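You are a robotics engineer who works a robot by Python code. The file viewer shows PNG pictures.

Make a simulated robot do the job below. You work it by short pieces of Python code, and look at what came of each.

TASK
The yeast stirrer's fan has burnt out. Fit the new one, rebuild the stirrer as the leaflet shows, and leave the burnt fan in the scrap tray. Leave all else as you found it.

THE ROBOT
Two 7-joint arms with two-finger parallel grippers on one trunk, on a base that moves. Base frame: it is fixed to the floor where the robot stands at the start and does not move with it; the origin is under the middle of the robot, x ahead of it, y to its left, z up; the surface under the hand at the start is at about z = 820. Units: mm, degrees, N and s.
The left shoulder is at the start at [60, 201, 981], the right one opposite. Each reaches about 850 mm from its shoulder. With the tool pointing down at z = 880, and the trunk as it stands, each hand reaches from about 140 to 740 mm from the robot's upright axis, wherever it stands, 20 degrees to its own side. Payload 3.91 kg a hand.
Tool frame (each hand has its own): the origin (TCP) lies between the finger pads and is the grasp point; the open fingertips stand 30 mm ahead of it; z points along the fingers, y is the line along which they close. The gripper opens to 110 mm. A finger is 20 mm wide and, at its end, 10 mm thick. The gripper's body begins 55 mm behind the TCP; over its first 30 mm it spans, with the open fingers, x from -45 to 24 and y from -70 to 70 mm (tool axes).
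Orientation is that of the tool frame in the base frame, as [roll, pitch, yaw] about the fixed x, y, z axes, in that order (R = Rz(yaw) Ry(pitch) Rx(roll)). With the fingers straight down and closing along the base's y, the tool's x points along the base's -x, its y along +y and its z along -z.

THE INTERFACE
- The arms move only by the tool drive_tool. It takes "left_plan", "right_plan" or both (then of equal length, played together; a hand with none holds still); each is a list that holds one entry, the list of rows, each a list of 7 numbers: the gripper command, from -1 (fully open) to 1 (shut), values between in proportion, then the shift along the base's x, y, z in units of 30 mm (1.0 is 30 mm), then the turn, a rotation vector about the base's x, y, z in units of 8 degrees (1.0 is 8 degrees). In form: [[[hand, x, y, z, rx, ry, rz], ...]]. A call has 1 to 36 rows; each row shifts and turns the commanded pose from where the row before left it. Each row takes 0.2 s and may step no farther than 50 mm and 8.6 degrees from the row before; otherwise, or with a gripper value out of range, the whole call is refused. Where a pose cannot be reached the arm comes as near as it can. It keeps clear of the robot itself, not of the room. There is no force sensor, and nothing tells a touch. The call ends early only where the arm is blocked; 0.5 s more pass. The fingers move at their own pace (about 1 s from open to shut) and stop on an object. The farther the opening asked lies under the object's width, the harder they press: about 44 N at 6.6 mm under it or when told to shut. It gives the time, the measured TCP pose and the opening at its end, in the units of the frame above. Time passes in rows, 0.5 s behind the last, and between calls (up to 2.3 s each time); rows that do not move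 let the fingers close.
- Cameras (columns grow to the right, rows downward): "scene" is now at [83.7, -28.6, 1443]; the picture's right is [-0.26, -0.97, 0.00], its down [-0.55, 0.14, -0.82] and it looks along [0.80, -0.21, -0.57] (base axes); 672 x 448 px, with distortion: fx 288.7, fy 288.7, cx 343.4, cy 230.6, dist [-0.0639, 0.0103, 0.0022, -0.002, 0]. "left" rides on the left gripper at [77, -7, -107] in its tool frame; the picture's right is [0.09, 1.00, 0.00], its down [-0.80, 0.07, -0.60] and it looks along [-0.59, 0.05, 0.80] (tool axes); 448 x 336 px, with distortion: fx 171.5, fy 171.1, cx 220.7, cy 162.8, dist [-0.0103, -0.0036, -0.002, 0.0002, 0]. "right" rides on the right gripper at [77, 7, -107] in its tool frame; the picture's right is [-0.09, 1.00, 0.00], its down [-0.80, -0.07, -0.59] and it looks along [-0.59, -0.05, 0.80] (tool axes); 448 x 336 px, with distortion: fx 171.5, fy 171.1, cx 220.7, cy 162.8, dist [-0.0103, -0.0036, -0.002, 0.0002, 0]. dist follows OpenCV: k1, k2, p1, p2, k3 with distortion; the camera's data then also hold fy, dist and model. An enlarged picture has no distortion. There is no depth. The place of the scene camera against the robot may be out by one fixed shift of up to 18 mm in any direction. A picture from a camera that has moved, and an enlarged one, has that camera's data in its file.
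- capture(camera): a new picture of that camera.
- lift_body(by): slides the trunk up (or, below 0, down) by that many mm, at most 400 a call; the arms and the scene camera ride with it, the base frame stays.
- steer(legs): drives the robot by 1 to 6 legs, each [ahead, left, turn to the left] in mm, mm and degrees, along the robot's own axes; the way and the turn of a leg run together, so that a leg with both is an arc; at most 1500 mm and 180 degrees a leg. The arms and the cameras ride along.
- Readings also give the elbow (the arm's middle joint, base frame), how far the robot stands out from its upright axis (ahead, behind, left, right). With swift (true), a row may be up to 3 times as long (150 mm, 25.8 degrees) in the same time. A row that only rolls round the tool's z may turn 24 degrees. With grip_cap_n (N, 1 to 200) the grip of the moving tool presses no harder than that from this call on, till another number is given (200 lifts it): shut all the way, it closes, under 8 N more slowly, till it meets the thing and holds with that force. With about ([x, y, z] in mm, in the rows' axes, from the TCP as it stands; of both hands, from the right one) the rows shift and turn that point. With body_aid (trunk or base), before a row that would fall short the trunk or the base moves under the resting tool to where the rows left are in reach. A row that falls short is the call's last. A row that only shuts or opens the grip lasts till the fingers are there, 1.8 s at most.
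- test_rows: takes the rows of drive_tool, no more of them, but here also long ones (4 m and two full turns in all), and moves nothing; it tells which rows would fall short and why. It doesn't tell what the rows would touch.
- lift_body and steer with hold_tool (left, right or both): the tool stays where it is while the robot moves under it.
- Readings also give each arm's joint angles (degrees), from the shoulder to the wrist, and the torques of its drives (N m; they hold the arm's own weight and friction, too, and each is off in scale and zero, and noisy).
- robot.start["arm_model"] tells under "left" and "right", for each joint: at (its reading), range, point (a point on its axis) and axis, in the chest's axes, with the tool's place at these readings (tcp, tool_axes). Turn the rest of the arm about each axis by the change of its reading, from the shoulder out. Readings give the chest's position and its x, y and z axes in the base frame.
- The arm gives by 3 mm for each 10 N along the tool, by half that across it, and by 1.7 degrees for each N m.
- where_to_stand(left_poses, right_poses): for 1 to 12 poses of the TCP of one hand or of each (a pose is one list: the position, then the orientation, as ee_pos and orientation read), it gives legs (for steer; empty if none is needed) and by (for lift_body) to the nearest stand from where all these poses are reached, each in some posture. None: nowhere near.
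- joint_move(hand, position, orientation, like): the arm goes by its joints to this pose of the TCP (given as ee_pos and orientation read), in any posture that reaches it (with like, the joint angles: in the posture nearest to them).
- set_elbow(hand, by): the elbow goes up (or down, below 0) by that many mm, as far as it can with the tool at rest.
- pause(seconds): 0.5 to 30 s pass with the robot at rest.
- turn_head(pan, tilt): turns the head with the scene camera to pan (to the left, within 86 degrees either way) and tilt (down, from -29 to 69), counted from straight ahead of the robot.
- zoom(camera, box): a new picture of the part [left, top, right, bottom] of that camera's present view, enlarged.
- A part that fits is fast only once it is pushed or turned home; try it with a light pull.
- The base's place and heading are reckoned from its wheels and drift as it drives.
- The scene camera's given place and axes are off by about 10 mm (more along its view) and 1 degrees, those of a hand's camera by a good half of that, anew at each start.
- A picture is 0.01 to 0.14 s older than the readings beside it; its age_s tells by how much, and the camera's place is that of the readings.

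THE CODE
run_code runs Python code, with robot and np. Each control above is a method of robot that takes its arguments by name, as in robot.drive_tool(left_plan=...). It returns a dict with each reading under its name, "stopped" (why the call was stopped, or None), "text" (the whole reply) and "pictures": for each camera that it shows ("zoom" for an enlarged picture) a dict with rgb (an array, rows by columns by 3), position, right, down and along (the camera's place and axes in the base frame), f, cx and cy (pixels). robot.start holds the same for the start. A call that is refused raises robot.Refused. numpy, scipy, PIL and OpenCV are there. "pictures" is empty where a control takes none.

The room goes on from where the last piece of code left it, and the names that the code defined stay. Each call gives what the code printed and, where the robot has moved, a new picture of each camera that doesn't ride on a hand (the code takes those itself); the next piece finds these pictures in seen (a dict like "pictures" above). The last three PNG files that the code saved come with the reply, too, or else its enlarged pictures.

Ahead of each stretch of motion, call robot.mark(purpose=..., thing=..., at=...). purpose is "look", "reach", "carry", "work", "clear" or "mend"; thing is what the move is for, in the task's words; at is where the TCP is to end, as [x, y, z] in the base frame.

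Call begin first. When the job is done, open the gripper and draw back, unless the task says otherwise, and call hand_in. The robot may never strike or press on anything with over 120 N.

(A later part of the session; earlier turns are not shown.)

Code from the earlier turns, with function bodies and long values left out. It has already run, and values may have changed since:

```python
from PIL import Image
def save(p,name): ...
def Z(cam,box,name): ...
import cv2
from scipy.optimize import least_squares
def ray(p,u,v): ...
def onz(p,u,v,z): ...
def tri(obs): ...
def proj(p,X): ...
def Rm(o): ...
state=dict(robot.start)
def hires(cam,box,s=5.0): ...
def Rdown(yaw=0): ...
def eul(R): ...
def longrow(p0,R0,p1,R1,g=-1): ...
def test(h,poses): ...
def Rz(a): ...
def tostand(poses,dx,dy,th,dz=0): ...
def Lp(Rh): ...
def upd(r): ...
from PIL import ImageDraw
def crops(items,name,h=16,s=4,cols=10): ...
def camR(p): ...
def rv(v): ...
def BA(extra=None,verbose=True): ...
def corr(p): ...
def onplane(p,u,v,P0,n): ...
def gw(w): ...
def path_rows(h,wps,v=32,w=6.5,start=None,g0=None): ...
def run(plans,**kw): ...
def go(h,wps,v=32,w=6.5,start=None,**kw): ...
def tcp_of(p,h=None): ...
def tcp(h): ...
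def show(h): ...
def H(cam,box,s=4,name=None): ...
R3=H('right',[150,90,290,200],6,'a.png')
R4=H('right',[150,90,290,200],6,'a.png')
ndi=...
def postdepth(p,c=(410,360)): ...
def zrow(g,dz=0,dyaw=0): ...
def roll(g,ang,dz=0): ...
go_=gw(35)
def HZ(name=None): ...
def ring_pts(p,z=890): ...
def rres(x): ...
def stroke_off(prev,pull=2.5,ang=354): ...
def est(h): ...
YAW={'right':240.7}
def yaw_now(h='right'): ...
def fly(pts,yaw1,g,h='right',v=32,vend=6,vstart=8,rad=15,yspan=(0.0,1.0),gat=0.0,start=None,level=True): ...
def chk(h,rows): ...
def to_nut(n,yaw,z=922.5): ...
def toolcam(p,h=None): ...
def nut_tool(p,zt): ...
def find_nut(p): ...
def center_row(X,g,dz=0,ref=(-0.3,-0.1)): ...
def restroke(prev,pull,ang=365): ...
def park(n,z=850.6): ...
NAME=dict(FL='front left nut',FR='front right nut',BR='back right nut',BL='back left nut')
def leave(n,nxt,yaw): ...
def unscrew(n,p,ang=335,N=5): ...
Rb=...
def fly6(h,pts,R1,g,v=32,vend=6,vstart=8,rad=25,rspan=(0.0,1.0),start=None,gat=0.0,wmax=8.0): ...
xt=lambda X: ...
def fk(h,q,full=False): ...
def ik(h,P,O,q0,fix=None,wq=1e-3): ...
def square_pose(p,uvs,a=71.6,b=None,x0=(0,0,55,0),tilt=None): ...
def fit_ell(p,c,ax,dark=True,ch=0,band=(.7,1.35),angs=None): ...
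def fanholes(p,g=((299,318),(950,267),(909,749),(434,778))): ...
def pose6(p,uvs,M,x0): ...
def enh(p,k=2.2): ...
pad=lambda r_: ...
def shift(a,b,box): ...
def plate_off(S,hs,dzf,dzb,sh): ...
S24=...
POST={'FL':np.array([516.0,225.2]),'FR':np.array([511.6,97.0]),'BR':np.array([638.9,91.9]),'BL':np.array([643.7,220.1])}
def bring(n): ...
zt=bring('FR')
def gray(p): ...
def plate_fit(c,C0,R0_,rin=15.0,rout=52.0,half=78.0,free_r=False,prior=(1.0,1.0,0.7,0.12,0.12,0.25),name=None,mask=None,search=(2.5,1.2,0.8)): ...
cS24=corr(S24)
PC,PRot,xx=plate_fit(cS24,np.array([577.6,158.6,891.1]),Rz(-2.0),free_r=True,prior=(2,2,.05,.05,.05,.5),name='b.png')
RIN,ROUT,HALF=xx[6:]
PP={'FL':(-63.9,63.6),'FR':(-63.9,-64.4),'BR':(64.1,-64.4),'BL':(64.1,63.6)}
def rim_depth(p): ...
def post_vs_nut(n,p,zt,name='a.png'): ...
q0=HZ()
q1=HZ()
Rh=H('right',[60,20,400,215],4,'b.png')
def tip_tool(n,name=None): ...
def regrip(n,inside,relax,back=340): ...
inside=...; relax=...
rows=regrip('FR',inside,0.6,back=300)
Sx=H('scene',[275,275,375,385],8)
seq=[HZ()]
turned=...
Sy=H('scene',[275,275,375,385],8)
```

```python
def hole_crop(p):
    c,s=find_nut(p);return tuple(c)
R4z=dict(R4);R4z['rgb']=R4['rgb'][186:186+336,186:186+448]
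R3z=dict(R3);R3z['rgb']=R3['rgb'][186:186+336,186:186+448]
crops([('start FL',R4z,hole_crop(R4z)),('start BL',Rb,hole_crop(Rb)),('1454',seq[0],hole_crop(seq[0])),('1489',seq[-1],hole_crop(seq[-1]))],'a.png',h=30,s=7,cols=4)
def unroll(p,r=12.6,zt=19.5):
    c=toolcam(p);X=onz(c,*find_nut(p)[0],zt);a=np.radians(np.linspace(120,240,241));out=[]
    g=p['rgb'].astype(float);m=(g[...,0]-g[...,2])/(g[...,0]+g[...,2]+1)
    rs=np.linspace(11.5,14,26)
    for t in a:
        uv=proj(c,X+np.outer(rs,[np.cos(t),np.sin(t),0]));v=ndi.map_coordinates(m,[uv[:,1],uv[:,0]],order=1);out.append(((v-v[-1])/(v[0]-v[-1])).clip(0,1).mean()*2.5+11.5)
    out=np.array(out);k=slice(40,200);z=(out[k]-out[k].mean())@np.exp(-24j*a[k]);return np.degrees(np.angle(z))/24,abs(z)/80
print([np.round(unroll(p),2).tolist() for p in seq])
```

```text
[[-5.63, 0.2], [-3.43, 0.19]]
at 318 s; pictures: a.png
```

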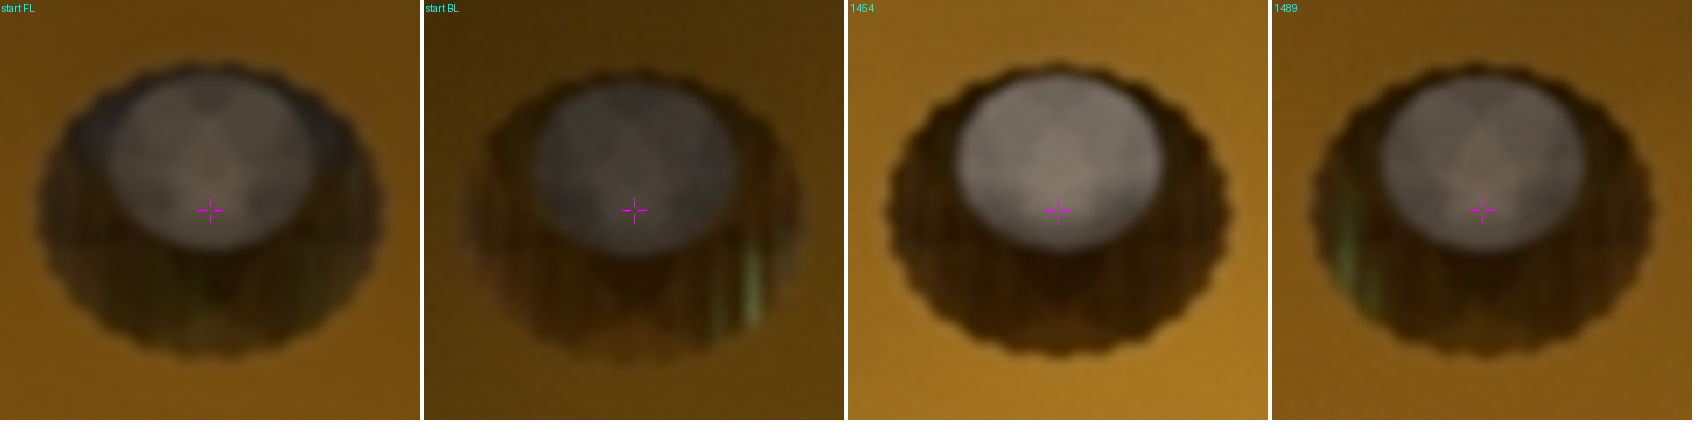

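```python
z0=tip_tool('FR')[2]
r=run({'right':[zrow(1,2.0,0.8)]});z1=tip_tool('FR')[2];print('rose',z1-z0)
NP={1:(423.2,-55.1),2:(425.2,-15.8),3:(425.0,23.3)}
def fetch(k,n):
    robot.mark(purpose='clear',thing=NAME[n],at=[*POST[n],955])
    run({'right':[zrow(1,-1.2),zrow(gw(40))]});p0=est('right')[0];x,y=NP[k]
    robot.mark(purpose='reach',thing='next nut',at=[x,y,850.6])
    far=np.array([x+.35*(p0[0]-x),y+.35*(p0[1]-y),945]) if k<3 else np.array([470,60,952])
    rows=fly([[p0[0],p0[1],955],far,[x,y,895],[x,y,850.6]],90,gw(40),yspan=(20,-25),vend=4)
    if chk('right',rows):
        run({'right':rows});p=HZ('a.png');return nut_tool(p,est('right')[0][2]-830.8)
def refit_plate():
    global PC,cS24,S24,PRot
    S24=H('scene',[275,275,375,360],10,'b.png');cS24=corr(S24)
if z1-z0<1.0:
    X=fetch(1,'FR');refit_plate()
    PC2,PRot2,xx=plate_fit(cS24,PC,Rz(-2.1),RIN,ROUT,77.8,prior=(2,2,.05,.05,.05,.5));print(PC2,eul(PRot2))
    crops([('hole',S24,u) for u in [(190,539),(821,188),(333,130)]],'c.png',h=26,s=6,cols=4)
```

```text
fit [0.02, 0.0, 0.05, -0.01, -0.0, 0.01, 14.78, 52.2, 77.9] n [0, 0, 2, 0, 0, 0] rms 1.477
tip [1.09, -1.21, 20.99]
right cam-tcp [511.2  98.6 923.2] [179.93, 0.05, -123.9] | read [510.7, 98.0, 921.6] w 23.6 q [11.2, 29.2, 33.2, 100.1, -37.7, 67.3, 3.9] tau [-4.17, -13.54, 4.65, -4.38, 0.45, 0.54, 0.09] stopped None
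fit [-0.34, 0.0, -0.24, 0.01, 0.01, -0.03, 14.78, 52.2, 77.9] n [0, 0, 2, 0, 0, 0] rms 0.060
tip [1.21, -0.87, 21.32]
rose 0.3282663641613013
right cam-tcp [509.1  97.9 922.3] [179.86, 0.06, -123.6] | read [509.6, 97.3, 923.8] w 40.4 q [11.2, 29.1, 33.3, 100.3, -37.7, 67.3, 3.6] tau [-4.06, -11.21, 4.28, -5.31, 0.03, -0.04, -0.01] stopped None
12 rows: every row is in reach
right cam-tcp [423.2 -56.6 851.8] [179.51, -0.01, -89.82] | read [423.3, -56.6, 852.0] w 40.4 q [34.5, 10.8, 29.4, 130.8, -37.4, 44.5, -45.8] tau [-2.32, -8.61, 2.49, -4.26, 0.05, -0.03, 0.09] stopped None
hole px [224.  178.3] score 0.97 tool [-2.59, -0.25, 21.11]
fit [0.39, -0.86, -0.0, -0.03, 0.3, -0.45, 14.78, 52.2, 77.8] n [40, 120, 43, 50, 0, 0] rms 0.048
[578.  157.9 891.1] [-0.   0.3 -2.6]
at 322 s; pictures: scene, a.png, b.png, c.png
```

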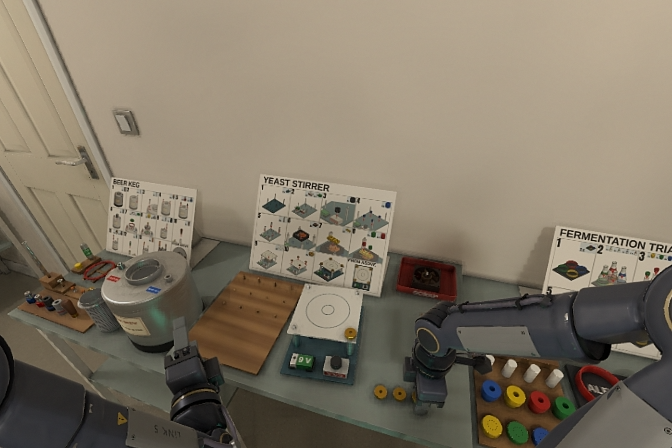

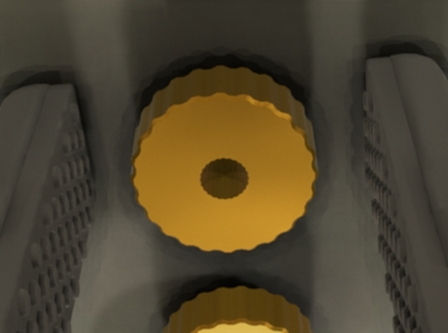

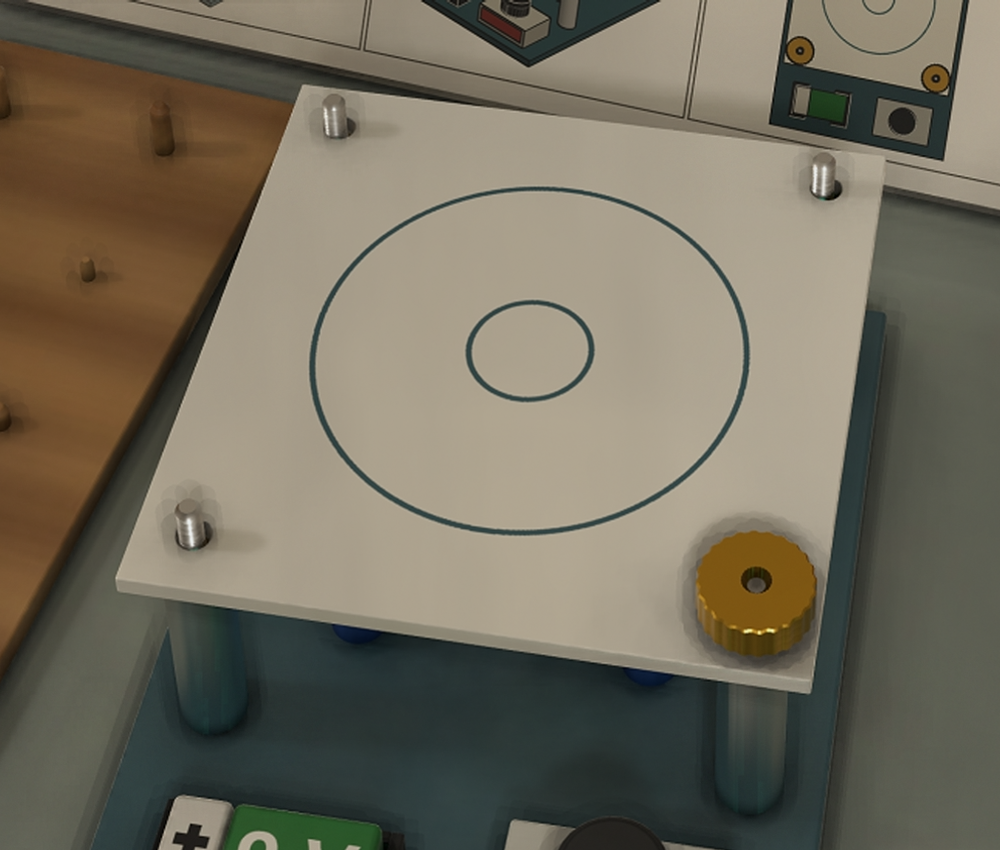

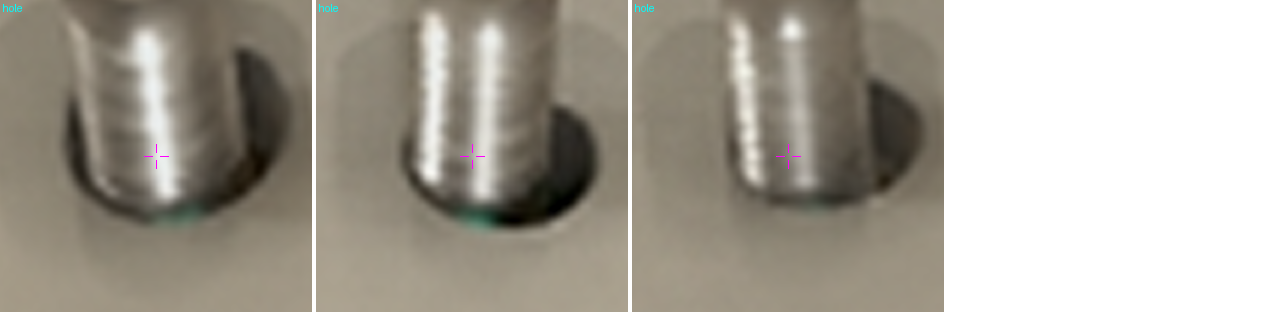

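```python
def update_plate(PC2,PRot2):
    global PC,PRot,PYAW
    for n in PP: PP[n]=tuple((PRot2.T@(PC+PRot@[*PP[n],0]-PC2))[:2])
    PC,PRot=PC2,PRot2;PYAW=eul(PRot)[2];print({k:np.round(v,2).tolist() for k,v in PP.items()})
update_plate(PC2,PRot2)
import inspect
def _fit_tool(n,p,name=None):
    t,Rt=est('right');c=toolcam(p);w=state['right_grip_width']/2+13
    mm=np.zeros(p['rgb'].shape[:2],np.uint8);cv2.fillPoly(mm,[proj(c,[[14,-w,33],[14,w,33],[11,w+8,-50],[11,-w-8,-50]]).astype(np.int32)],1)
    v=proj(c,[[24,-60,-55],[24,60,-55]]);cv2.fillPoly(mm,[np.array([v[0],v[1],[v[1][0],5000],[v[0][0],5000]]).astype(np.int32)],1)
    C,R,x=plate_fit(c,Rt.T@(PC-t),Rt.T@Rz(PYAW),RIN,ROUT,77.9,name=name,mask=mm>0)
    return C+R@[*PP[n],10.2]
def tip_tool(n,name=None):
    tip=_fit_tool(n,H('right',[30,20,430,215],4),name);print('tip',np.round(tip,2).tolist());return tip
def pre_center(X):
    z=est('right')[0][2]
    if abs(X[0]+.5)>1.2 or abs(z-850.6)>1.5: run({'right':[center_row([X[0],X[1],0],gw(40),float(np.clip(850.8-z,-1.2,1.2)),ref=(-.7,-.1))]})
pre_center(X)
zt=bring('BL')
tip=tip_tool('BL','a.png');Xn=nut_tool(HZ(),zt);print('move',est('right')[1]@np.r_[(tip-Xn)[:2],0],'gap',tip[2]-zt-12)
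Sh=H('scene',[275,255,375,340],10,'b.png')
```

```text
{'FL': [-64.77, 63.98], 'FR': [-63.82, -64.02], 'BR': [64.18, -63.07], 'BL': [63.23, 64.93]}
centering by [0.15, 1.89, -0.0]
right cam-tcp [423.8 -53.4 851. ] [179.63, -0.03, -89.87] | read [422.7, -54.2, 848.9] w 40.4 q [34.1, 11.2, 29.4, 130.9, -37.9, 44.4, -44.9] tau [-2.64, -8.83, 2.33, -3.72, 0.01, -0.2, 0.08] stopped None
right cam-tcp [423.3 -54.  850.8] [179.63, -0.06, -89.92] | read [422.3, -53.6, 851.6] w 24.4 q [34.0, 11.1, 29.4, 131.0, -37.9, 44.3, -44.7] tau [-2.34, -8.57, 2.55, -4.13, 0.06, -0.12, 0.0] stopped None
hole px [223.4 172. ] score 0.98 tool [-0.69, -0.13, 19.77]
21 rows: every row is in reach
right cam-tcp [645.1 221.6 934.5] [-179.87, 0.01, 44.94] | read [646.3, 220.5, 934.2] w 24.4 q [1.6, 62.4, 47.9, 48.9, -58.3, 92.6, -169.5] tau [-6.65, -18.18, 4.68, -4.11, 0.01, -0.22, 0.1] stopped None
["right joints allow a turn about the tool's z of: [360.0, 0.0]"]
numpy/_core/fromnumeric.py:3860: RuntimeWarning: Mean of empty slice.
  return _methods._mean(a, axis=axis, dtype=dtype,
numpy/_core/_methods.py:144: RuntimeWarning: invalid value encountered in scalar divide
  ret = ret.dtype.type(ret / rcount)
fit [0.0, 0.0, 0.0, 0.0, 0.0, 0.0, 14.78, 52.2, 77.9] n [0, 0, 0, 0, 0, 0] rms nan
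tip [-1.98, -0.34, 33.06]
hole px [223.3 171.9] score 1.00 tool [-0.68, -0.14, 19.77]
move [-1.1 -0.8 -0. ] gap 1.2882304677418475
at 329 s; pictures: scene, a.png, b.png
```

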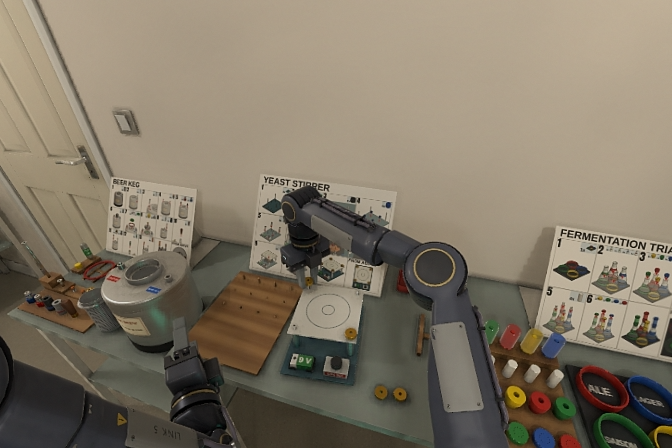

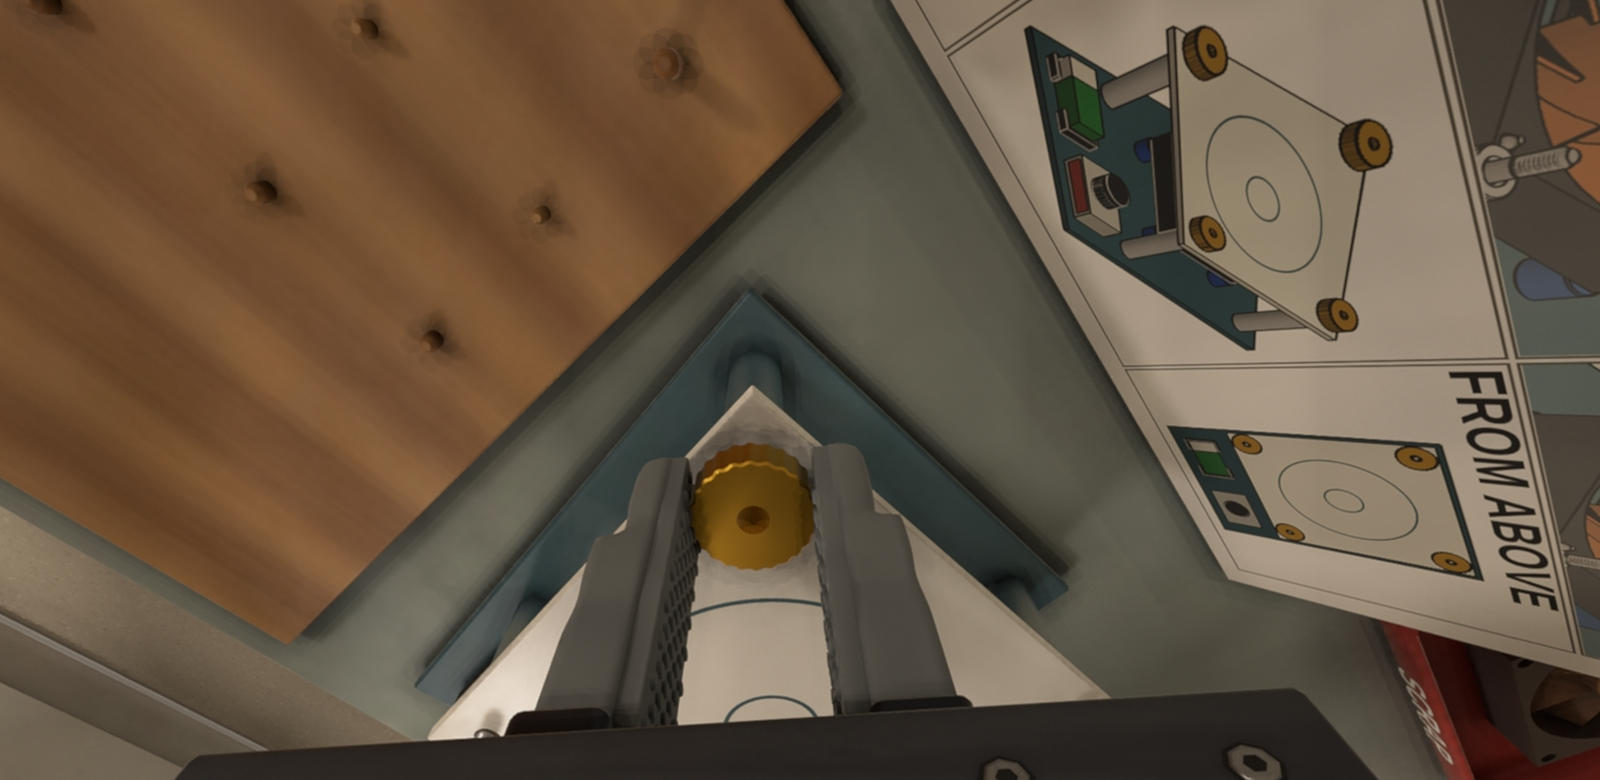

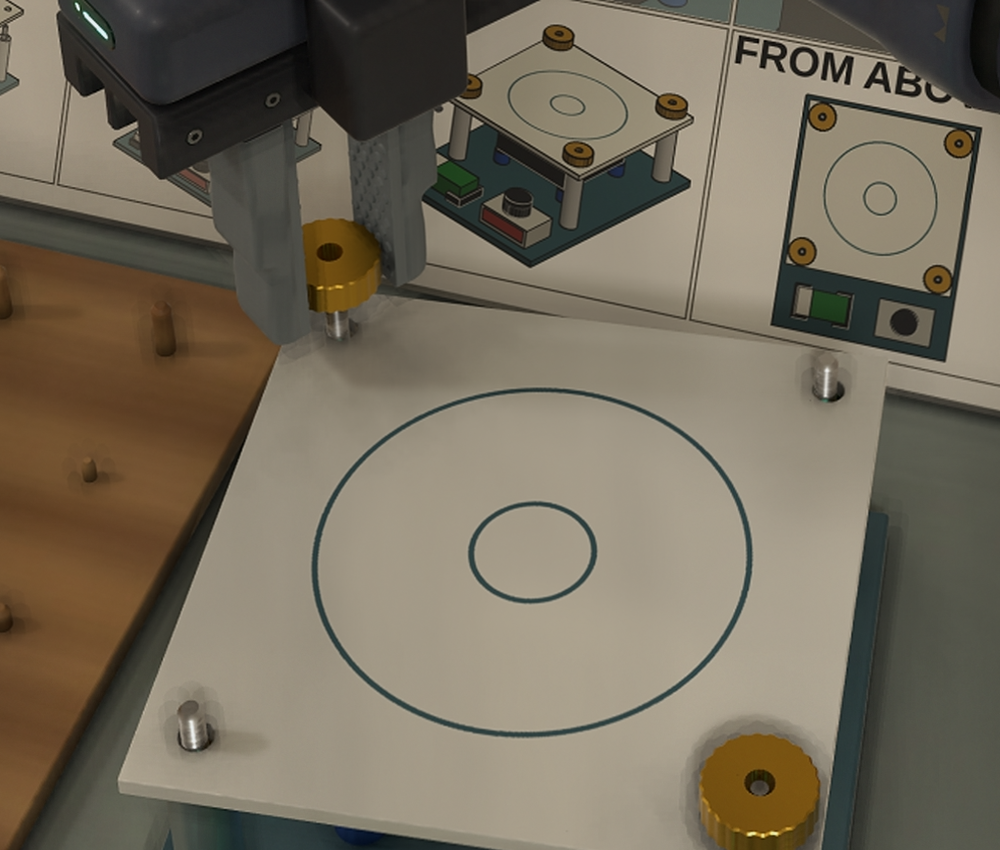

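```python
def plate_fit(c,C0,R0_,rin=15.0,rout=52.0,half=78.0,free_r=False,prior=(1.0,1.0,0.7,0.12,0.12,0.25),name=None,mask=None,search=(2.5,1.2,0.8),bottom=True):
    g=gray(c);Hh,W=g.shape;x=np.zeros(9);x[6:]=[rin,rout,half]
    def pts(x,S):
        R=R0_@rv(x[3:6]);C=C0+R0_@x[:3];out=[]
        for k,t,d,zz in S:
            if k<2: q=np.array([np.cos(t),np.sin(t),0])*(x[6+k]+d)
            else:
                nx=Rz(90*(k-2))[:,0];ny=Rz(90*(k-2))[:,1];q=nx*(x[8]+d)+ny*t+[0,0,zz]
            out.append(C+R@q)
        return np.array(out)
    camp=R0_.T@(np.array(c['position'])-C0)
    S=[(0,t,0) for t in np.linspace(0,2*np.pi,60,endpoint=False)]+[(1,t,0) for t in np.linspace(0,2*np.pi,180,endpoint=False)]
    for k in range(4):
        zz=-4.9 if camp@Rz(90*k)[:,0]>half else 0.
        if zz==0 or bottom: S+=[(2+k,t,zz) for t in np.linspace(-76,76,70)]
    for sr in search:
        M=[];ds=np.linspace(-sr-1.2,sr+1.2,61)
        for k,t,zz in S:
            X=pts(x,[(k,t,d,zz) for d in (ds[0],ds[-1])]);X=X[0]+np.outer(np.linspace(0,1,61),X[1]-X[0])
            if ((X[0]-c['position'])@c['along'])<20: continue
            uv=proj(c,X)
            if uv.min()<3 or uv[:,0].max()>W-4 or uv[:,1].max()>Hh-4: continue
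            if mask is not None and (mask[int(uv[0,1]),int(uv[0,0])] or mask[int(uv[-1,1]),int(uv[-1,0])]): continue
            v=ndi.map_coordinates(g,[uv[:,1],uv[:,0]],order=1)
            if k<2:
                b=min(v[:5].mean(),v[-5:].mean())
                if b<80 or v.min()>.72*b or abs(v[:5].mean()-v[-5:].mean())>.12*b: continue
                w=np.clip((b+v.min())/2-v,0,None);m=(uv*w[:,None]).sum(0)/w.sum()
            else:
                a,b=v[:8].mean(),v[-8:].mean()
                if a<80 or b>.8*a or (zz==0 and v[:8].std()>4): continue
                d=-np.gradient(v);i=np.argmax(d)
                if i<5 or i>55: continue
                w=np.clip(d-d[i]*.5,0,None);w[np.abs(np.arange(61)-i)>6]=0;m=(uv*w[:,None]).sum(0)/w.sum()
            M.append((k,t,zz,m))
        def res(x):
            R=R0_@rv(x[3:6]);C=C0+R0_@x[:3];r=[]
            for k,t,zz,m in M:
                q=R.T@(onplane(c,*m,C+R[:,2]*zz,R[:,2])-C)
                r.append((np.hypot(q[0],q[1])-x[6+k]) if k<2 else (q@Rz(90*(k-2))[:,0]-x[8])*(1 if zz==0 else .5))
            r=list(np.array(r)/.25)+list(x[:6]/np.array(prior))+list((x[6:]-[rin,rout,half])/(1. if free_r else .01))
            return np.array(r)
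        s=least_squares(res,x,loss='soft_l1',f_scale=1.);x=s.x
    print('fit',np.round(x[:6],2).tolist(),'n',np.bincount([m[0] for m in M],minlength=6).tolist(),'rms %.3f'%(np.median(np.abs(s.fun[:max(1,len(M))]))*.25*1.48))
    if name:
        im=Image.fromarray(c['rgb']);d=ImageDraw.Draw(im)
        for m in M: d.ellipse([m[3][0]-2,m[3][1]-2,m[3][0]+2,m[3][1]+2],fill='magenta')
        im.save(name)
    return C0+R0_@x[:3],R0_@rv(x[3:6]),x
def _fit_tool(n,p,name=None):
    t,Rt=est('right');c=toolcam(p);w=state['right_grip_width']/2;mm=np.zeros(p['rgb'].shape[:2],np.uint8)
    for s in (-1,1):
        P=[[a,s*b,z] for a in (-11,11) for b,z in ((w-1,31),(w+11,31),(w+16,14),(w-1,-55),(w+18,-55))]
        cv2.fillConvexPoly(mm,cv2.convexHull(proj(c,P).astype(np.int32)),1)
    P=[[15*np.cos(a),15*np.sin(a),z] for a in np.linspace(0,6.28,24) for z in (18,33)];cv2.fillConvexPoly(mm,cv2.convexHull(proj(c,P).astype(np.int32)),1)
    v=proj(c,[[24,-60,-55],[24,60,-55]]);cv2.fillPoly(mm,[np.array([v[0],v[1],[v[1][0],5000],[v[0][0],5000]]).astype(np.int32)],1)
    C,R,x=plate_fit(c,Rt.T@(PC-t),Rt.T@Rz(PYAW),RIN,ROUT,77.9,name=name,mask=mm>0)
    return C+R@[*PP[n],10.2]
def scene_check(n,S,uv,gap):
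    c=corr(S);C,R,x=plate_fit(c,PC,PRot,RIN,ROUT,77.8,prior=(2,2,.02,.05,.05,.05),bottom=False);uv=fit_ell(S,uv,(13.5,10) if n[0]=='B' else (15,13))
    T=C+R@[*PP[n],10.2+gap+12];d=T-onplane(c,*uv,T,R[:,2]);print('scene: hole',uv,'move',np.round(d[:2],2).tolist());return d
tip=tip_tool('BL','a.png');dw=est('right')[1]@np.r_[(tip-Xn)[:2],0];gap=tip[2]-zt-12;print('move',np.round(dw,2).tolist(),'gap',gap)
ds=scene_check('BL',Sh,(329,252),gap)
```

```text
fit [-0.79, 0.23, -0.55, 0.14, -0.12, -0.05] n [17, 16, 44, 35, 0, 0] rms 0.036
tip [-2.38, -0.99, 33.32]
move [-1.8, -0.6, 0.0] gap 1.545408659311434
fit [0.07, -0.04, 0.0, -0.0, -0.02, 0.01] n [60, 180, 23, 57, 0, 0] rms 0.041
scene: hole [329.2 251.7] move [-4.14, -1.6]
at 329 s; pictures: a.png
```

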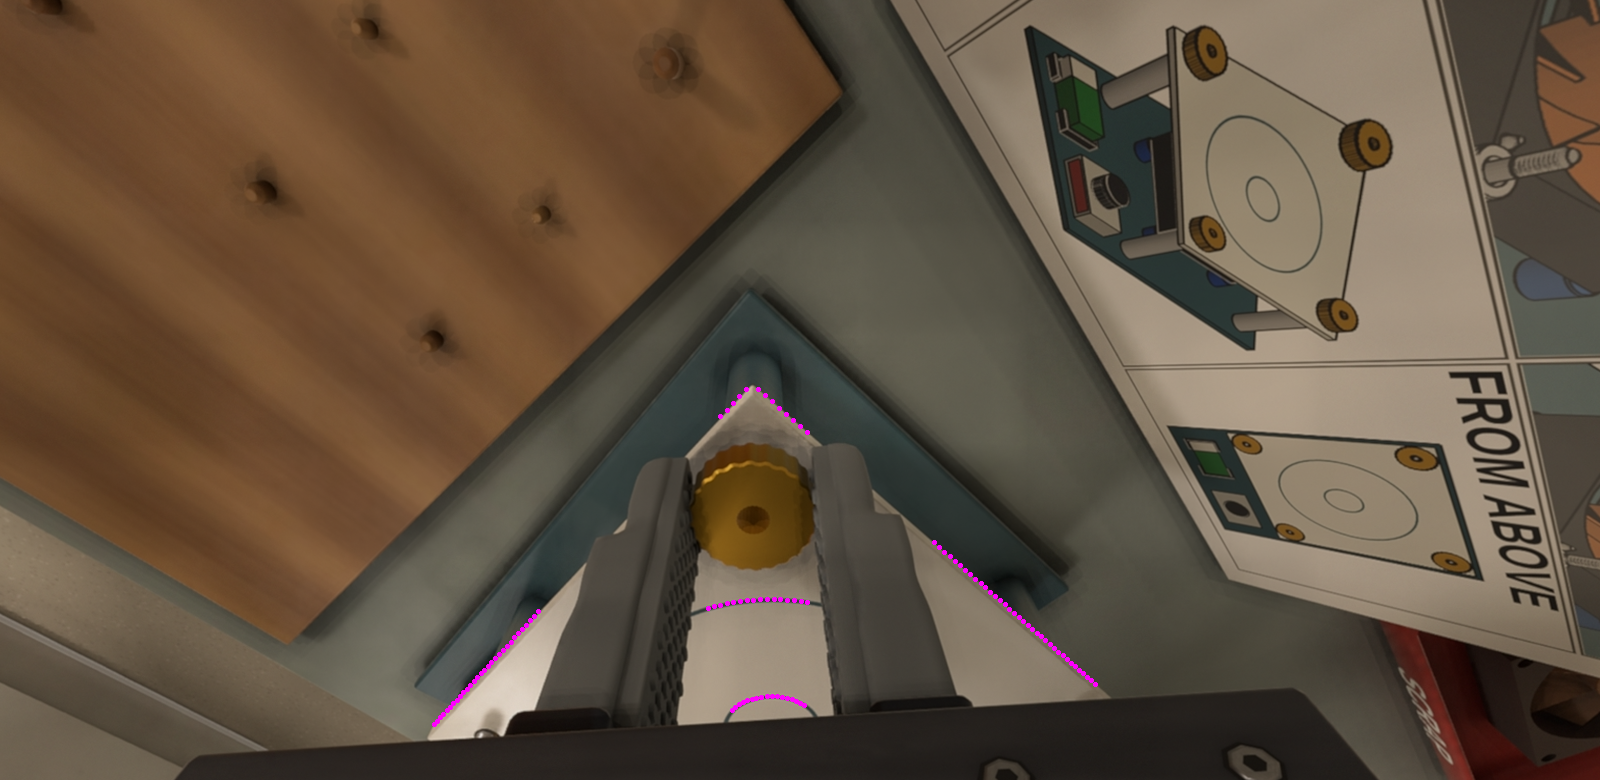

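```python
def combine(n,dw,ds,gap):
    Rt=est('right')[1];a=-.59*Rt[:2,0];T=np.r_[POST[n],917];v=T-cS24['position'];b=v[:2]/-v[2]
    k=(b-a);d=float((dw[:2]-ds[:2])@k/(k@k));m=(dw[:2]+a*d+ds[:2]+b*d)/2
    print('delta %.2f'%d,'move',np.round(m,2).tolist(),'misfit %.2f'%np.linalg.norm(dw[:2]+a*d-ds[:2]-b*d),'gap %.1f'%(gap+d));return m,gap+d
m,gp=combine('BL',dw,ds,gap)
def seat(n,m,gp):
    robot.mark(purpose='work',thing=NAME[n],at=[*POST[n],923.5]);D=gp+5.4+1.8-0.6
    return run({'right':[[1,m[0]/30,m[1]/30,-.6/30,0,0,0]]+[zrow(1,-D*k) for k in (.2,.3,.3,.2)]})
r=seat('BL',m,gp)
tip=tip_tool('BL');q0=HZ();nut_tool(q0,zt);Image.fromarray(q0['rgb']).resize((896,672)).save('a.png')
```

```text
delta 1.61 move [-2.51, -1.21] misfit 0.14 gap 3.2
right cam-tcp [643.8 218.4 926. ] [-179.88, -0.07, 44.85] | read [644.0, 219.1, 926.6] w 24.3 q [2.3, 62.4, 47.6, 50.6, -58.3, 91.3, -168.8] tau [-6.47, -15.85, 4.01, -3.34, 0.12, -0.27, 0.03] stopped None
fit [-0.22, -0.93, 0.14, 0.01, -0.01, -0.07] n [0, 16, 38, 31, 0, 0] rms 0.018
tip [0.03, -0.16, 24.85]
hole px [223.3 173.2] score 0.99 tool [-0.89, -0.17, 19.77]
at 330 s; pictures: scene, a.png
```

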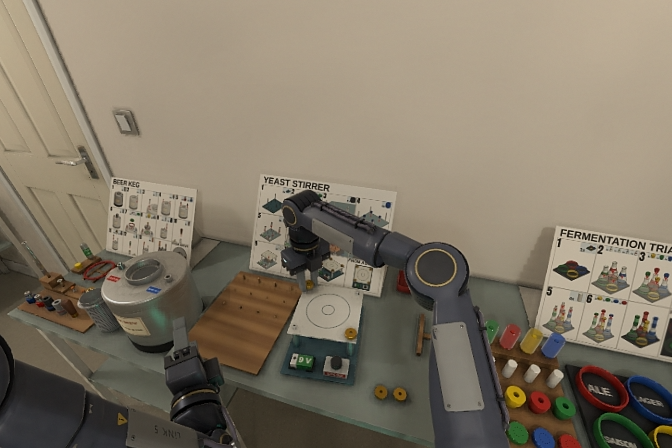

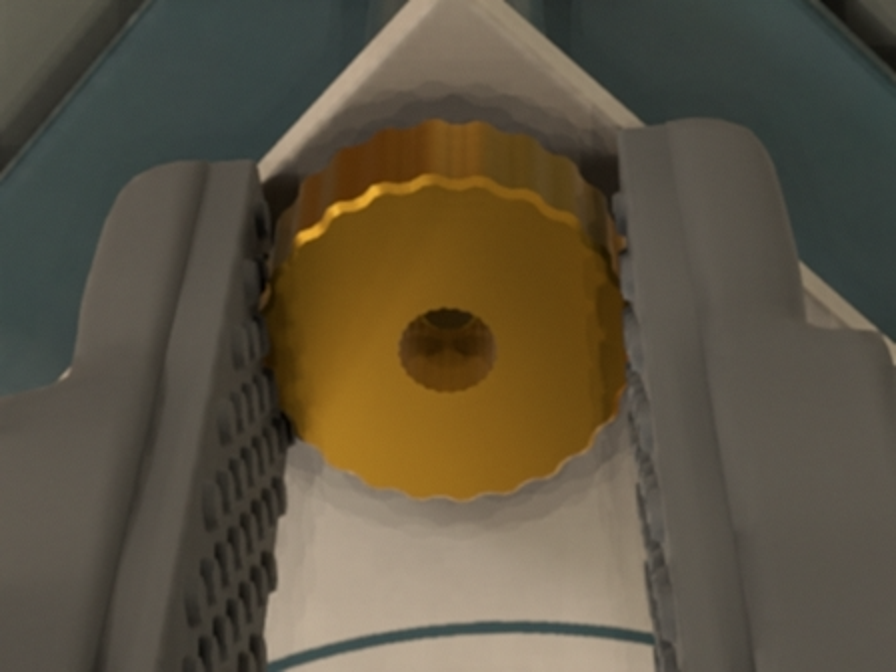

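```python
def screw(n,ang):
    seq=[HZ()]
    if not chk('right',roll(1,-ang,-ang/360)): return
    r=run({'right':roll(1,-ang,-ang/360)},grip_cap_n=30);YAW['right']-=ang;inside=5.4+ang/360;relax=1.8;turned=ang;seq.append(HZ())
    for i in range(3):
        rows=regrip(n,inside,relax,back=ang)
        r=run({'right':rows+[zrow(1),zrow(1,-.6)]+roll(1,-ang,-ang/360)},grip_cap_n=30);YAW['right']-=ang;inside+=ang/360;relax=.6;turned+=ang
        seq.append(HZ())
        if r['stopped'] or abs(state['right_joint torques'][6])>.35: print('early torque');break
    else:
        rows=regrip(n,inside,0.7,back=ang);a=1480-turned
        r=run({'right':rows+[zrow(1)]+roll(1,-a,-.3)},grip_cap_n=25);YAW['right']-=a;turned+=a
        for i in range(8):
            t7=state['right_joint torques'][6];print(turned,t7)
            if abs(t7)>.35 or r['stopped']: break
            r=run({'right':roll(1,-18,-.03)});YAW['right']-=18;turned+=18
        seq.append(HZ())
    crops([('start FL',R4z,hole_crop(R4z))]+[(str(i),p,hole_crop(p)) for i,p in enumerate(seq)],'a.png',h=30,s=4,cols=7)
    return seq
seq=screw('BL',335)
Sy=H('scene',[275,255,375,385],8,'b.png')
```

```text
15 rows: every row is in reach
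right cam-tcp [644.1 220.7 924.6] [179.93, 0.03, 69.99] | read [643.8, 220.0, 925.0] w 23.3 q [-15.7, 55.7, -0.1, 50.7, -19.6, 79.7, 152.0] tau [-6.78, -16.36, 1.79, -5.5, 0.15, -0.26, 0.12] stopped None
right cam-tcp [642.8 218.7 926.2] [179.9, 0.08, 44.81] | read [642.7, 218.9, 924.2] w 35.2 q [2.3, 62.3, 47.5, 51.1, -58.4, 91.3, -168.5] tau [-6.71, -17.66, 4.59, -4.23, 0.04, -0.08, 0.01] stopped None
fit [-0.61, -0.27, 0.12, 0.01, -0.0, -0.09] n [0, 24, 33, 14, 0, 0] rms 0.022
tip [1.14, -0.13, 23.76]
hole px [222.9 167. ] score 0.99 tool [1.15, 0.01, 18.09]
centering by [1.25, 1.08, -0.0]
right cam-tcp [643.3 219.8 925.2] [179.89, -0.04, 69.97] | read [643.0, 219.9, 924.8] w 25.1 q [-15.6, 55.5, 0.0, 51.0, -19.7, 79.6, 152.1] tau [-6.07, -15.95, 1.69, -5.84, -0.04, -0.11, 0.13] stopped None
right cam-tcp [645.3 219.7 922.8] [179.8, 0.19, 44.99] | read [645.2, 219.3, 924.9] w 34.9 q [2.3, 63.0, 48.3, 50.1, -59.3, 91.9, -168.8] tau [-7.27, -18.08, 4.47, -3.79, 0.01, -0.23, 0.11] stopped None
fit [0.2, -0.65, -0.76, 0.0, 0.02, 0.11] n [0, 24, 23, 10, 0, 0] rms 0.026
tip [-0.86, -0.87, 23.33]
hole px [218.6 178.3] score 0.97 tool [-0.93, -0.79, 18.6]
centering by [-0.79, 0.19, -0.0]
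right cam-tcp [644.3 219.2 925.4] [179.86, -0.17, 69.81] | read [643.9, 219.5, 924.5] w 23.1 q [-15.3, 55.6, 0.9, 50.8, -20.4, 79.7, 152.5] tau [-7.19, -16.56, 2.03, -5.53, 0.23, -0.34, 0.08] stopped None
right cam-tcp [644.1 221.  925.3] [179.91, 0.24, 44.95] | read [643.7, 219.6, 924.8] w 35.7 q [2.5, 63.0, 48.9, 50.5, -59.6, 92.0, -168.5] tau [-6.7, -18.39, 4.46, -3.74, 0.12, -0.11, 0.11] stopped None
fit [-0.38, -0.17, 1.13, 0.02, -0.02, -0.0] n [0, 25, 24, 7, 0, 0] rms 0.013
tip [-0.45, 0.09, 22.6]
hole px [225.2 173.8] score 0.98 tool [-0.4, 0.16, 18.79]
centering by [0.25, -0.11, 0.0]
right cam-tcp [643.9 219.9 923.8] [179.91, -0.11, 69.93] | read [643.6, 219.1, 924.5] w 25.0 q [-15.3, 55.5, 1.0, 51.0, -20.5, 79.6, 152.4] tau [-6.98, -16.44, 2.51, -5.63, 0.15, -0.48, 0.08] stopped None
right cam-tcp [643.2 219.2 924.4] [179.71, 0.11, 45.13] | read [643.4, 219.5, 923.5] w 34.8 q [2.4, 62.7, 48.4, 50.9, -59.3, 91.7, -168.6] tau [-6.74, -17.73, 4.76, -3.71, -0.04, -0.23, 0.08] stopped None
fit [-0.52, -0.56, -0.2, 0.01, 0.01, 0.16] n [0, 24, 25, 11, 0, 0] rms 0.021
tip [0.21, -0.32, 22.86]
hole px [221.9 165.5] score 0.98 tool [0.25, -0.24, 19.98]
right cam-tcp [644.6 218.9 923.7] [179.83, -0.06, -94.6] | read [644.6, 220.0, 924.0] w 23.6 q [-2.6, 59.1, 32.8, 50.6, -46.2, 86.6, -33.0] tau [-5.86, -18.52, 3.92, -4.99, 0.03, 0.0, 0.46] stopped None
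1480 0.46
at 369 s; pictures: scene, a.png, b.png
```

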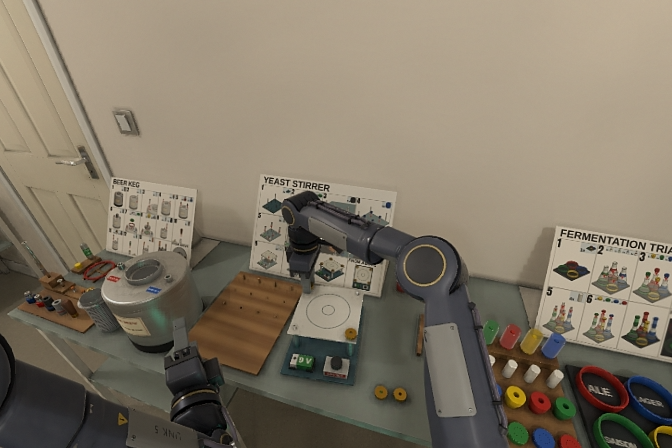

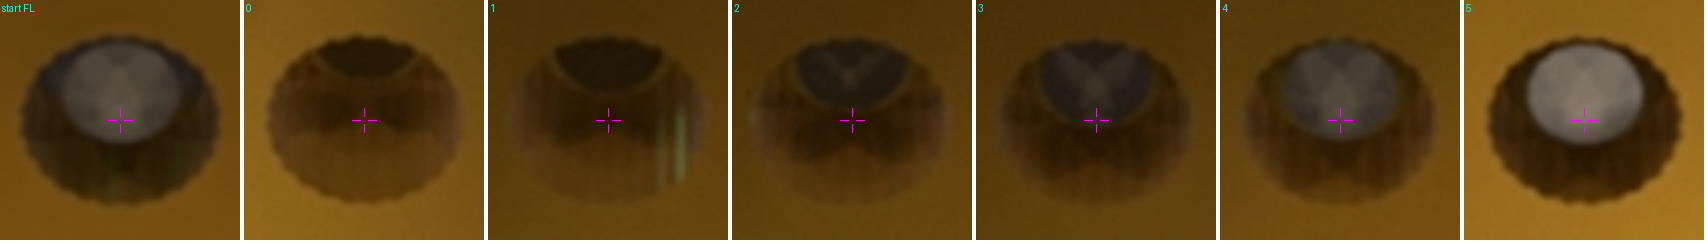

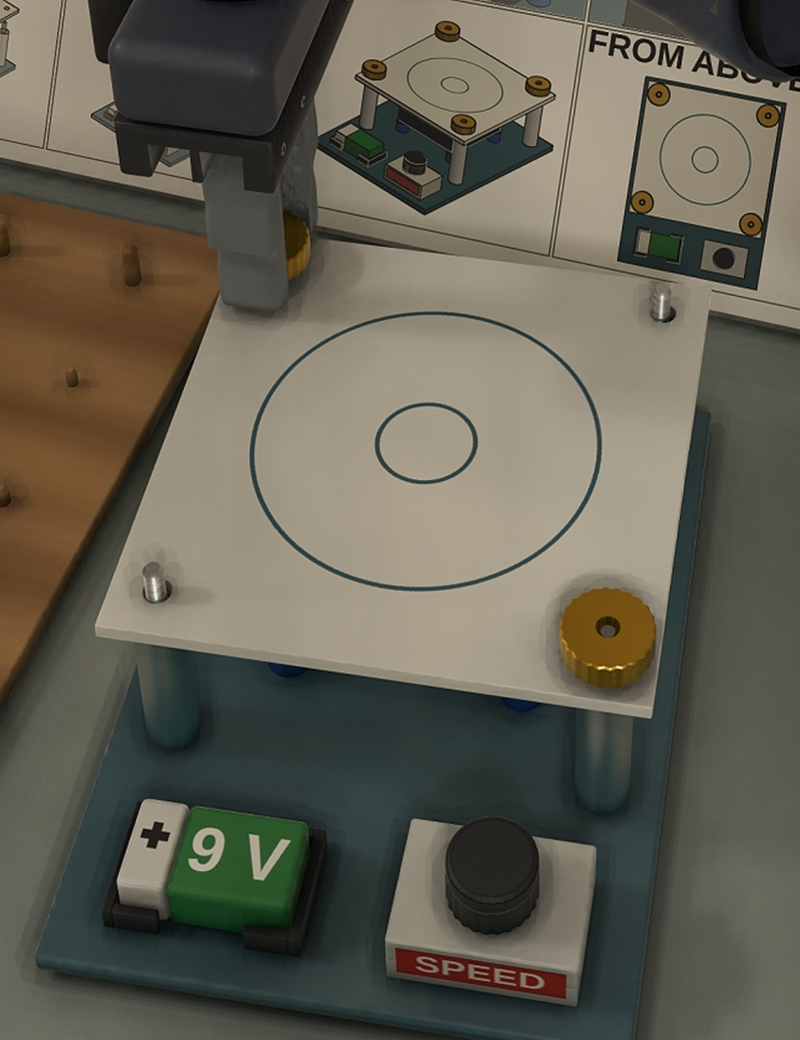

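```python
def pulltest():
    a=HZ();r=run({'right':[zrow(1,1.6,0.7)]});b=HZ()
    crops([('before',a,hole_crop(a)),('pulled',b,hole_crop(b))],'c.png',h=30,s=4,cols=2)
    def bottom(p):
        c=hole_crop(p);v=ndi.map_coordinates(p['rgb'][...,2].astype(float),[c[1]+np.arange(-8,14,.25),np.full(88,c[0])],order=1);return -8+.25*np.argmin(np.gradient(ndi.gaussian_filter1d(v,2)))
    print('post edge',bottom(a),bottom(b));return abs(bottom(a)-bottom(b))<1.5
if pulltest():
    X=fetch(2,'BL');refit_plate()
    PC2,PRot2,xx=plate_fit(cS24,PC,Rz(PYAW),RIN,ROUT,77.8,prior=(2,2,.05,.05,.05,.5),bottom=False);update_plate(PC2,PRot2)
    pre_center(X);zt=bring('FL')
    tip=tip_tool('FL','a.png');Xn=nut_tool(HZ(),zt);dw=est('right')[1]@np.r_[(tip-Xn)[:2],0];gap=tip[2]-zt-12;print('move',np.round(dw,2).tolist(),'gap',gap)
    Sh=H('scene',[275,275,375,360],10,'b.png')
```

```text
right cam-tcp [644.6 218.9 923.7] [179.83, -0.06, -94.63] | read [644.5, 220.0, 924.0] w 23.6 q [-2.6, 59.0, 32.8, 50.7, -46.2, 86.6, -32.9] tau [-7.92, -20.69, 5.08, -5.18, 0.36, 0.39, 0.12] stopped None
post edge 5.75 5.5
right cam-tcp [642.6 219.4 926. ] [179.75, -0.03, -94.6] | read [643.5, 219.5, 925.3] w 39.6 q [-2.5, 59.0, 32.9, 50.6, -46.1, 86.8, -33.0] tau [-6.81, -17.41, 3.99, -5.18, -0.02, -0.05, 0.0] stopped None
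17 rows: every row is in reach
right cam-tcp [425.  -15.5 849.8] [179.91, 0.01, -89.58] | read [425.1, -16.5, 850.4] w 39.5 q [29.7, 16.2, 33.6, 129.1, -41.7, 46.7, -34.0] tau [-2.46, -8.66, 2.51, -3.37, -0.05, -0.23, 0.06] stopped None
hole px [232.8 174.8] score 0.98 tool [-0.98, 1.16, 19.3]
fit [-0.13, 0.01, -0.0, -0.06, 0.33, -0.0] n [60, 180, 49, 59, 0, 0] rms 0.047
{'FL': [-64.64, 63.97], 'FR': [-63.69, -64.03], 'BR': [64.31, -63.08], 'BL': [63.36, 64.92]}
right cam-tcp [425.1 -15.5 849.9] [179.88, 0.05, -89.53] | read [425.2, -16.4, 850.4] w 23.3 q [29.7, 16.2, 33.7, 129.1, -41.6, 46.7, -34.2] tau [-2.59, -8.03, 2.48, -3.38, 0.05, -0.1, 0.05] stopped None
hole px [223.5 176. ] score 0.98 tool [-1.06, -0.14, 19.32]
22 rows: every row is in reach
right cam-tcp [517.7 225.9 935.7] [179.91, -0.23, 57.74] | read [518.6, 226.8, 935.6] w 23.3 q [6.5, 54.3, 57.3, 80.1, -58.1, 87.0, -158.9] tau [-5.65, -15.17, 5.77, -3.84, 0.01, -0.23, 0.09] stopped None
["right joints allow a turn about the tool's z of: [360.0, -20.0]"]
fit [-0.42, -1.43, -0.2, 0.19, 0.26, -0.11] n [60, 145, 57, 57, 7, 22] rms 0.067
tip [-3.87, -0.41, 34.03]
hole px [223.5 175.9] score 0.99 tool [-1.04, -0.14, 19.32]
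move [-1.73, -2.25, -0.01] gap 2.7109680692536813
at 381 s; pictures: scene, c.png, a.png, b.png
```

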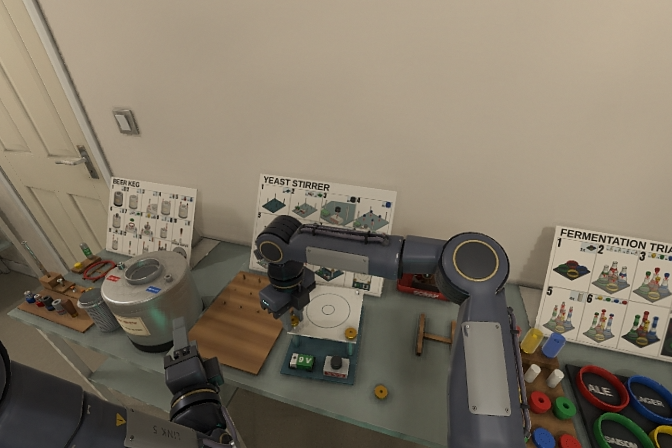

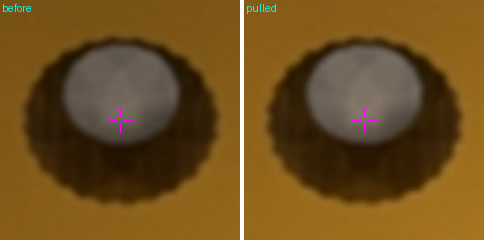

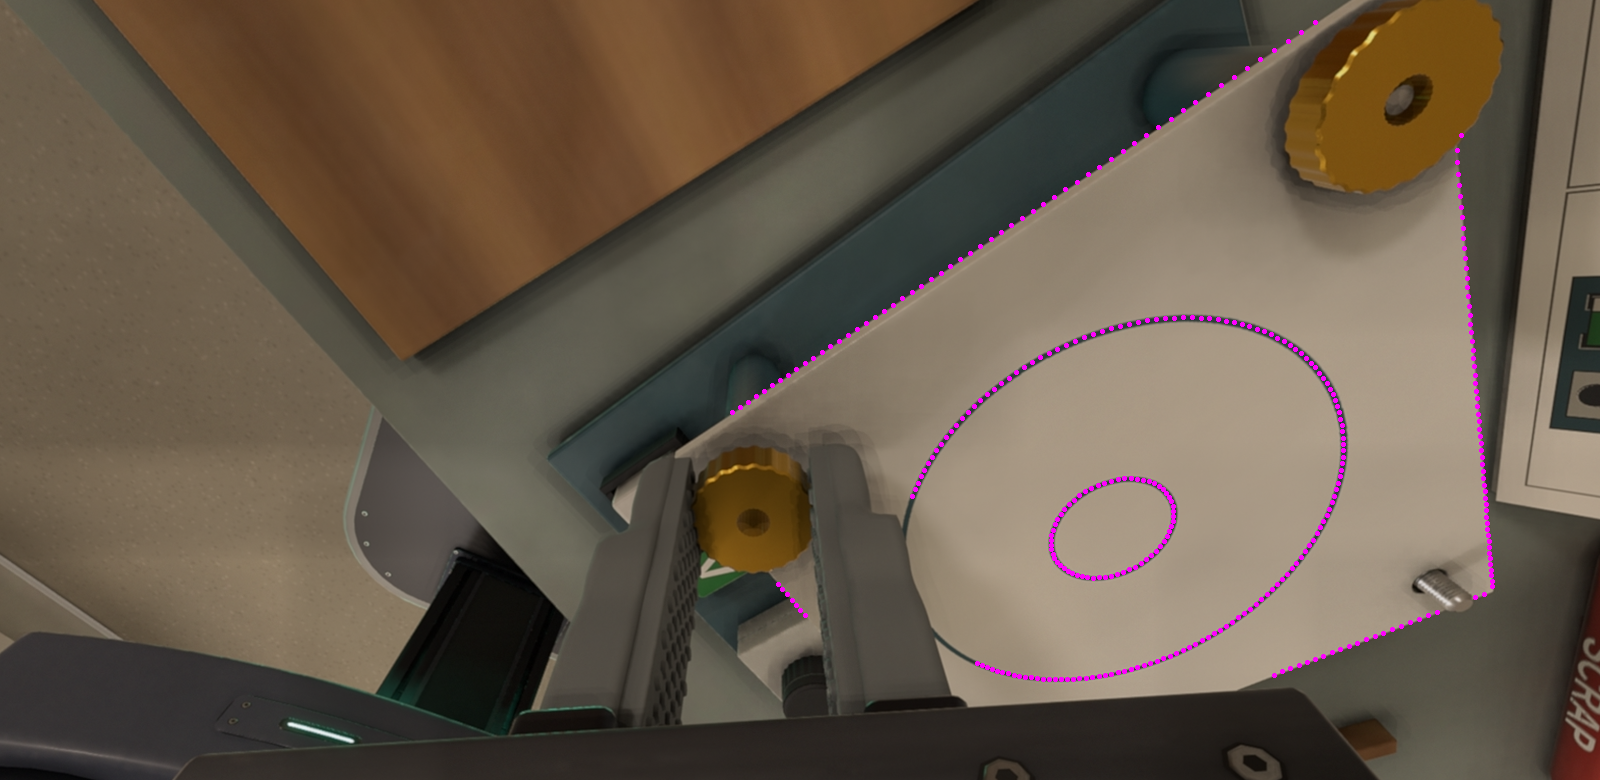

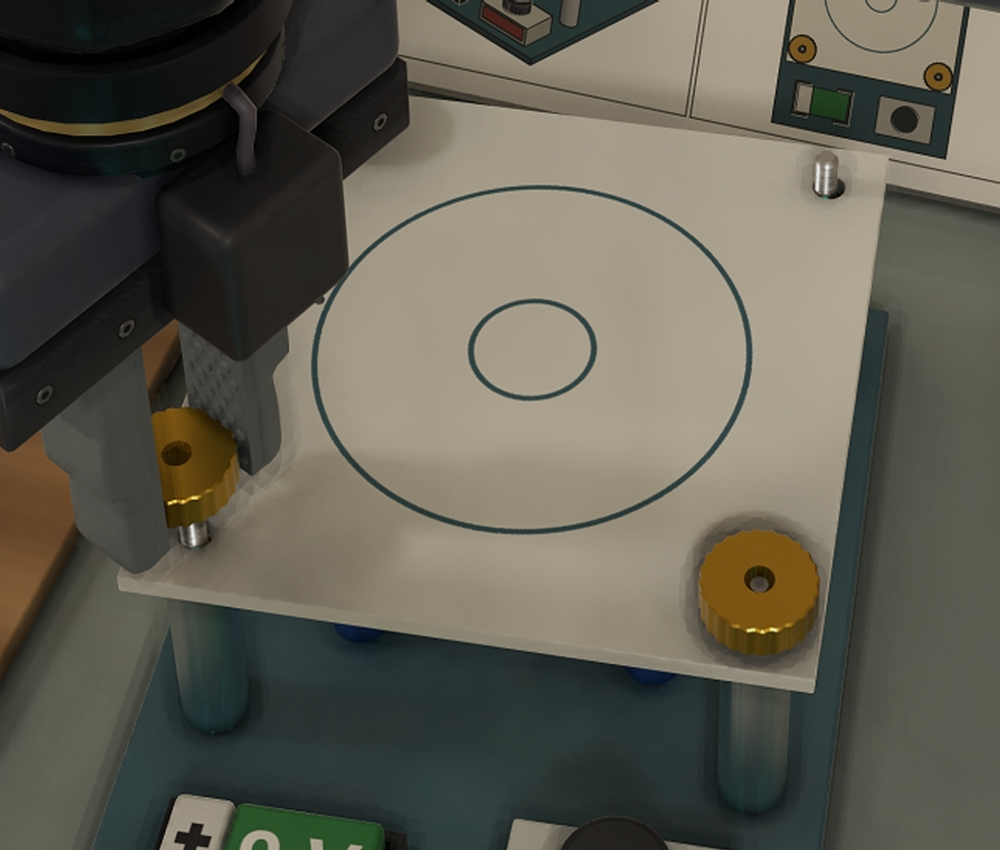

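```python
ds=scene_check('FL',Sh,(176,452),gap);m,gp=combine('FL',dw,ds,gap)
if abs(gp-gap)<2:
    r=seat('FL',m,gp)
    tip=tip_tool('FL');q0=HZ();nut_tool(q0,zt);Image.fromarray(q0['rgb']).resize((896,672)).save('a.png')
```

```text
fit [0.18, -0.09, -0.0, -0.04, -0.0, 0.03] n [60, 172, 45, 2, 0, 0] rms 0.044
scene: hole [176.2 452.9] move [-2.38, -2.76]
delta 0.62 move [-1.92, -2.57] misfit 0.03 gap 3.3
right cam-tcp [515. 224. 927.] [179.96, -0.47, 57.85] | read [516.1, 225.4, 926.3] w 23.3 q [7.3, 54.3, 57.0, 81.8, -58.3, 85.6, -158.2] tau [-5.19, -13.94, 4.68, -3.66, -0.03, 0.4, 0.11] stopped None
fit [-0.65, -0.72, -0.38, 0.21, 0.16, 0.08] n [60, 126, 47, 53, 8, 16] rms 0.069
tip [-0.97, 0.22, 25.3]
hole px [223.4 175.3] score 0.99 tool [-0.95, -0.14, 19.32]
at 382 s; pictures: scene, a.png
```

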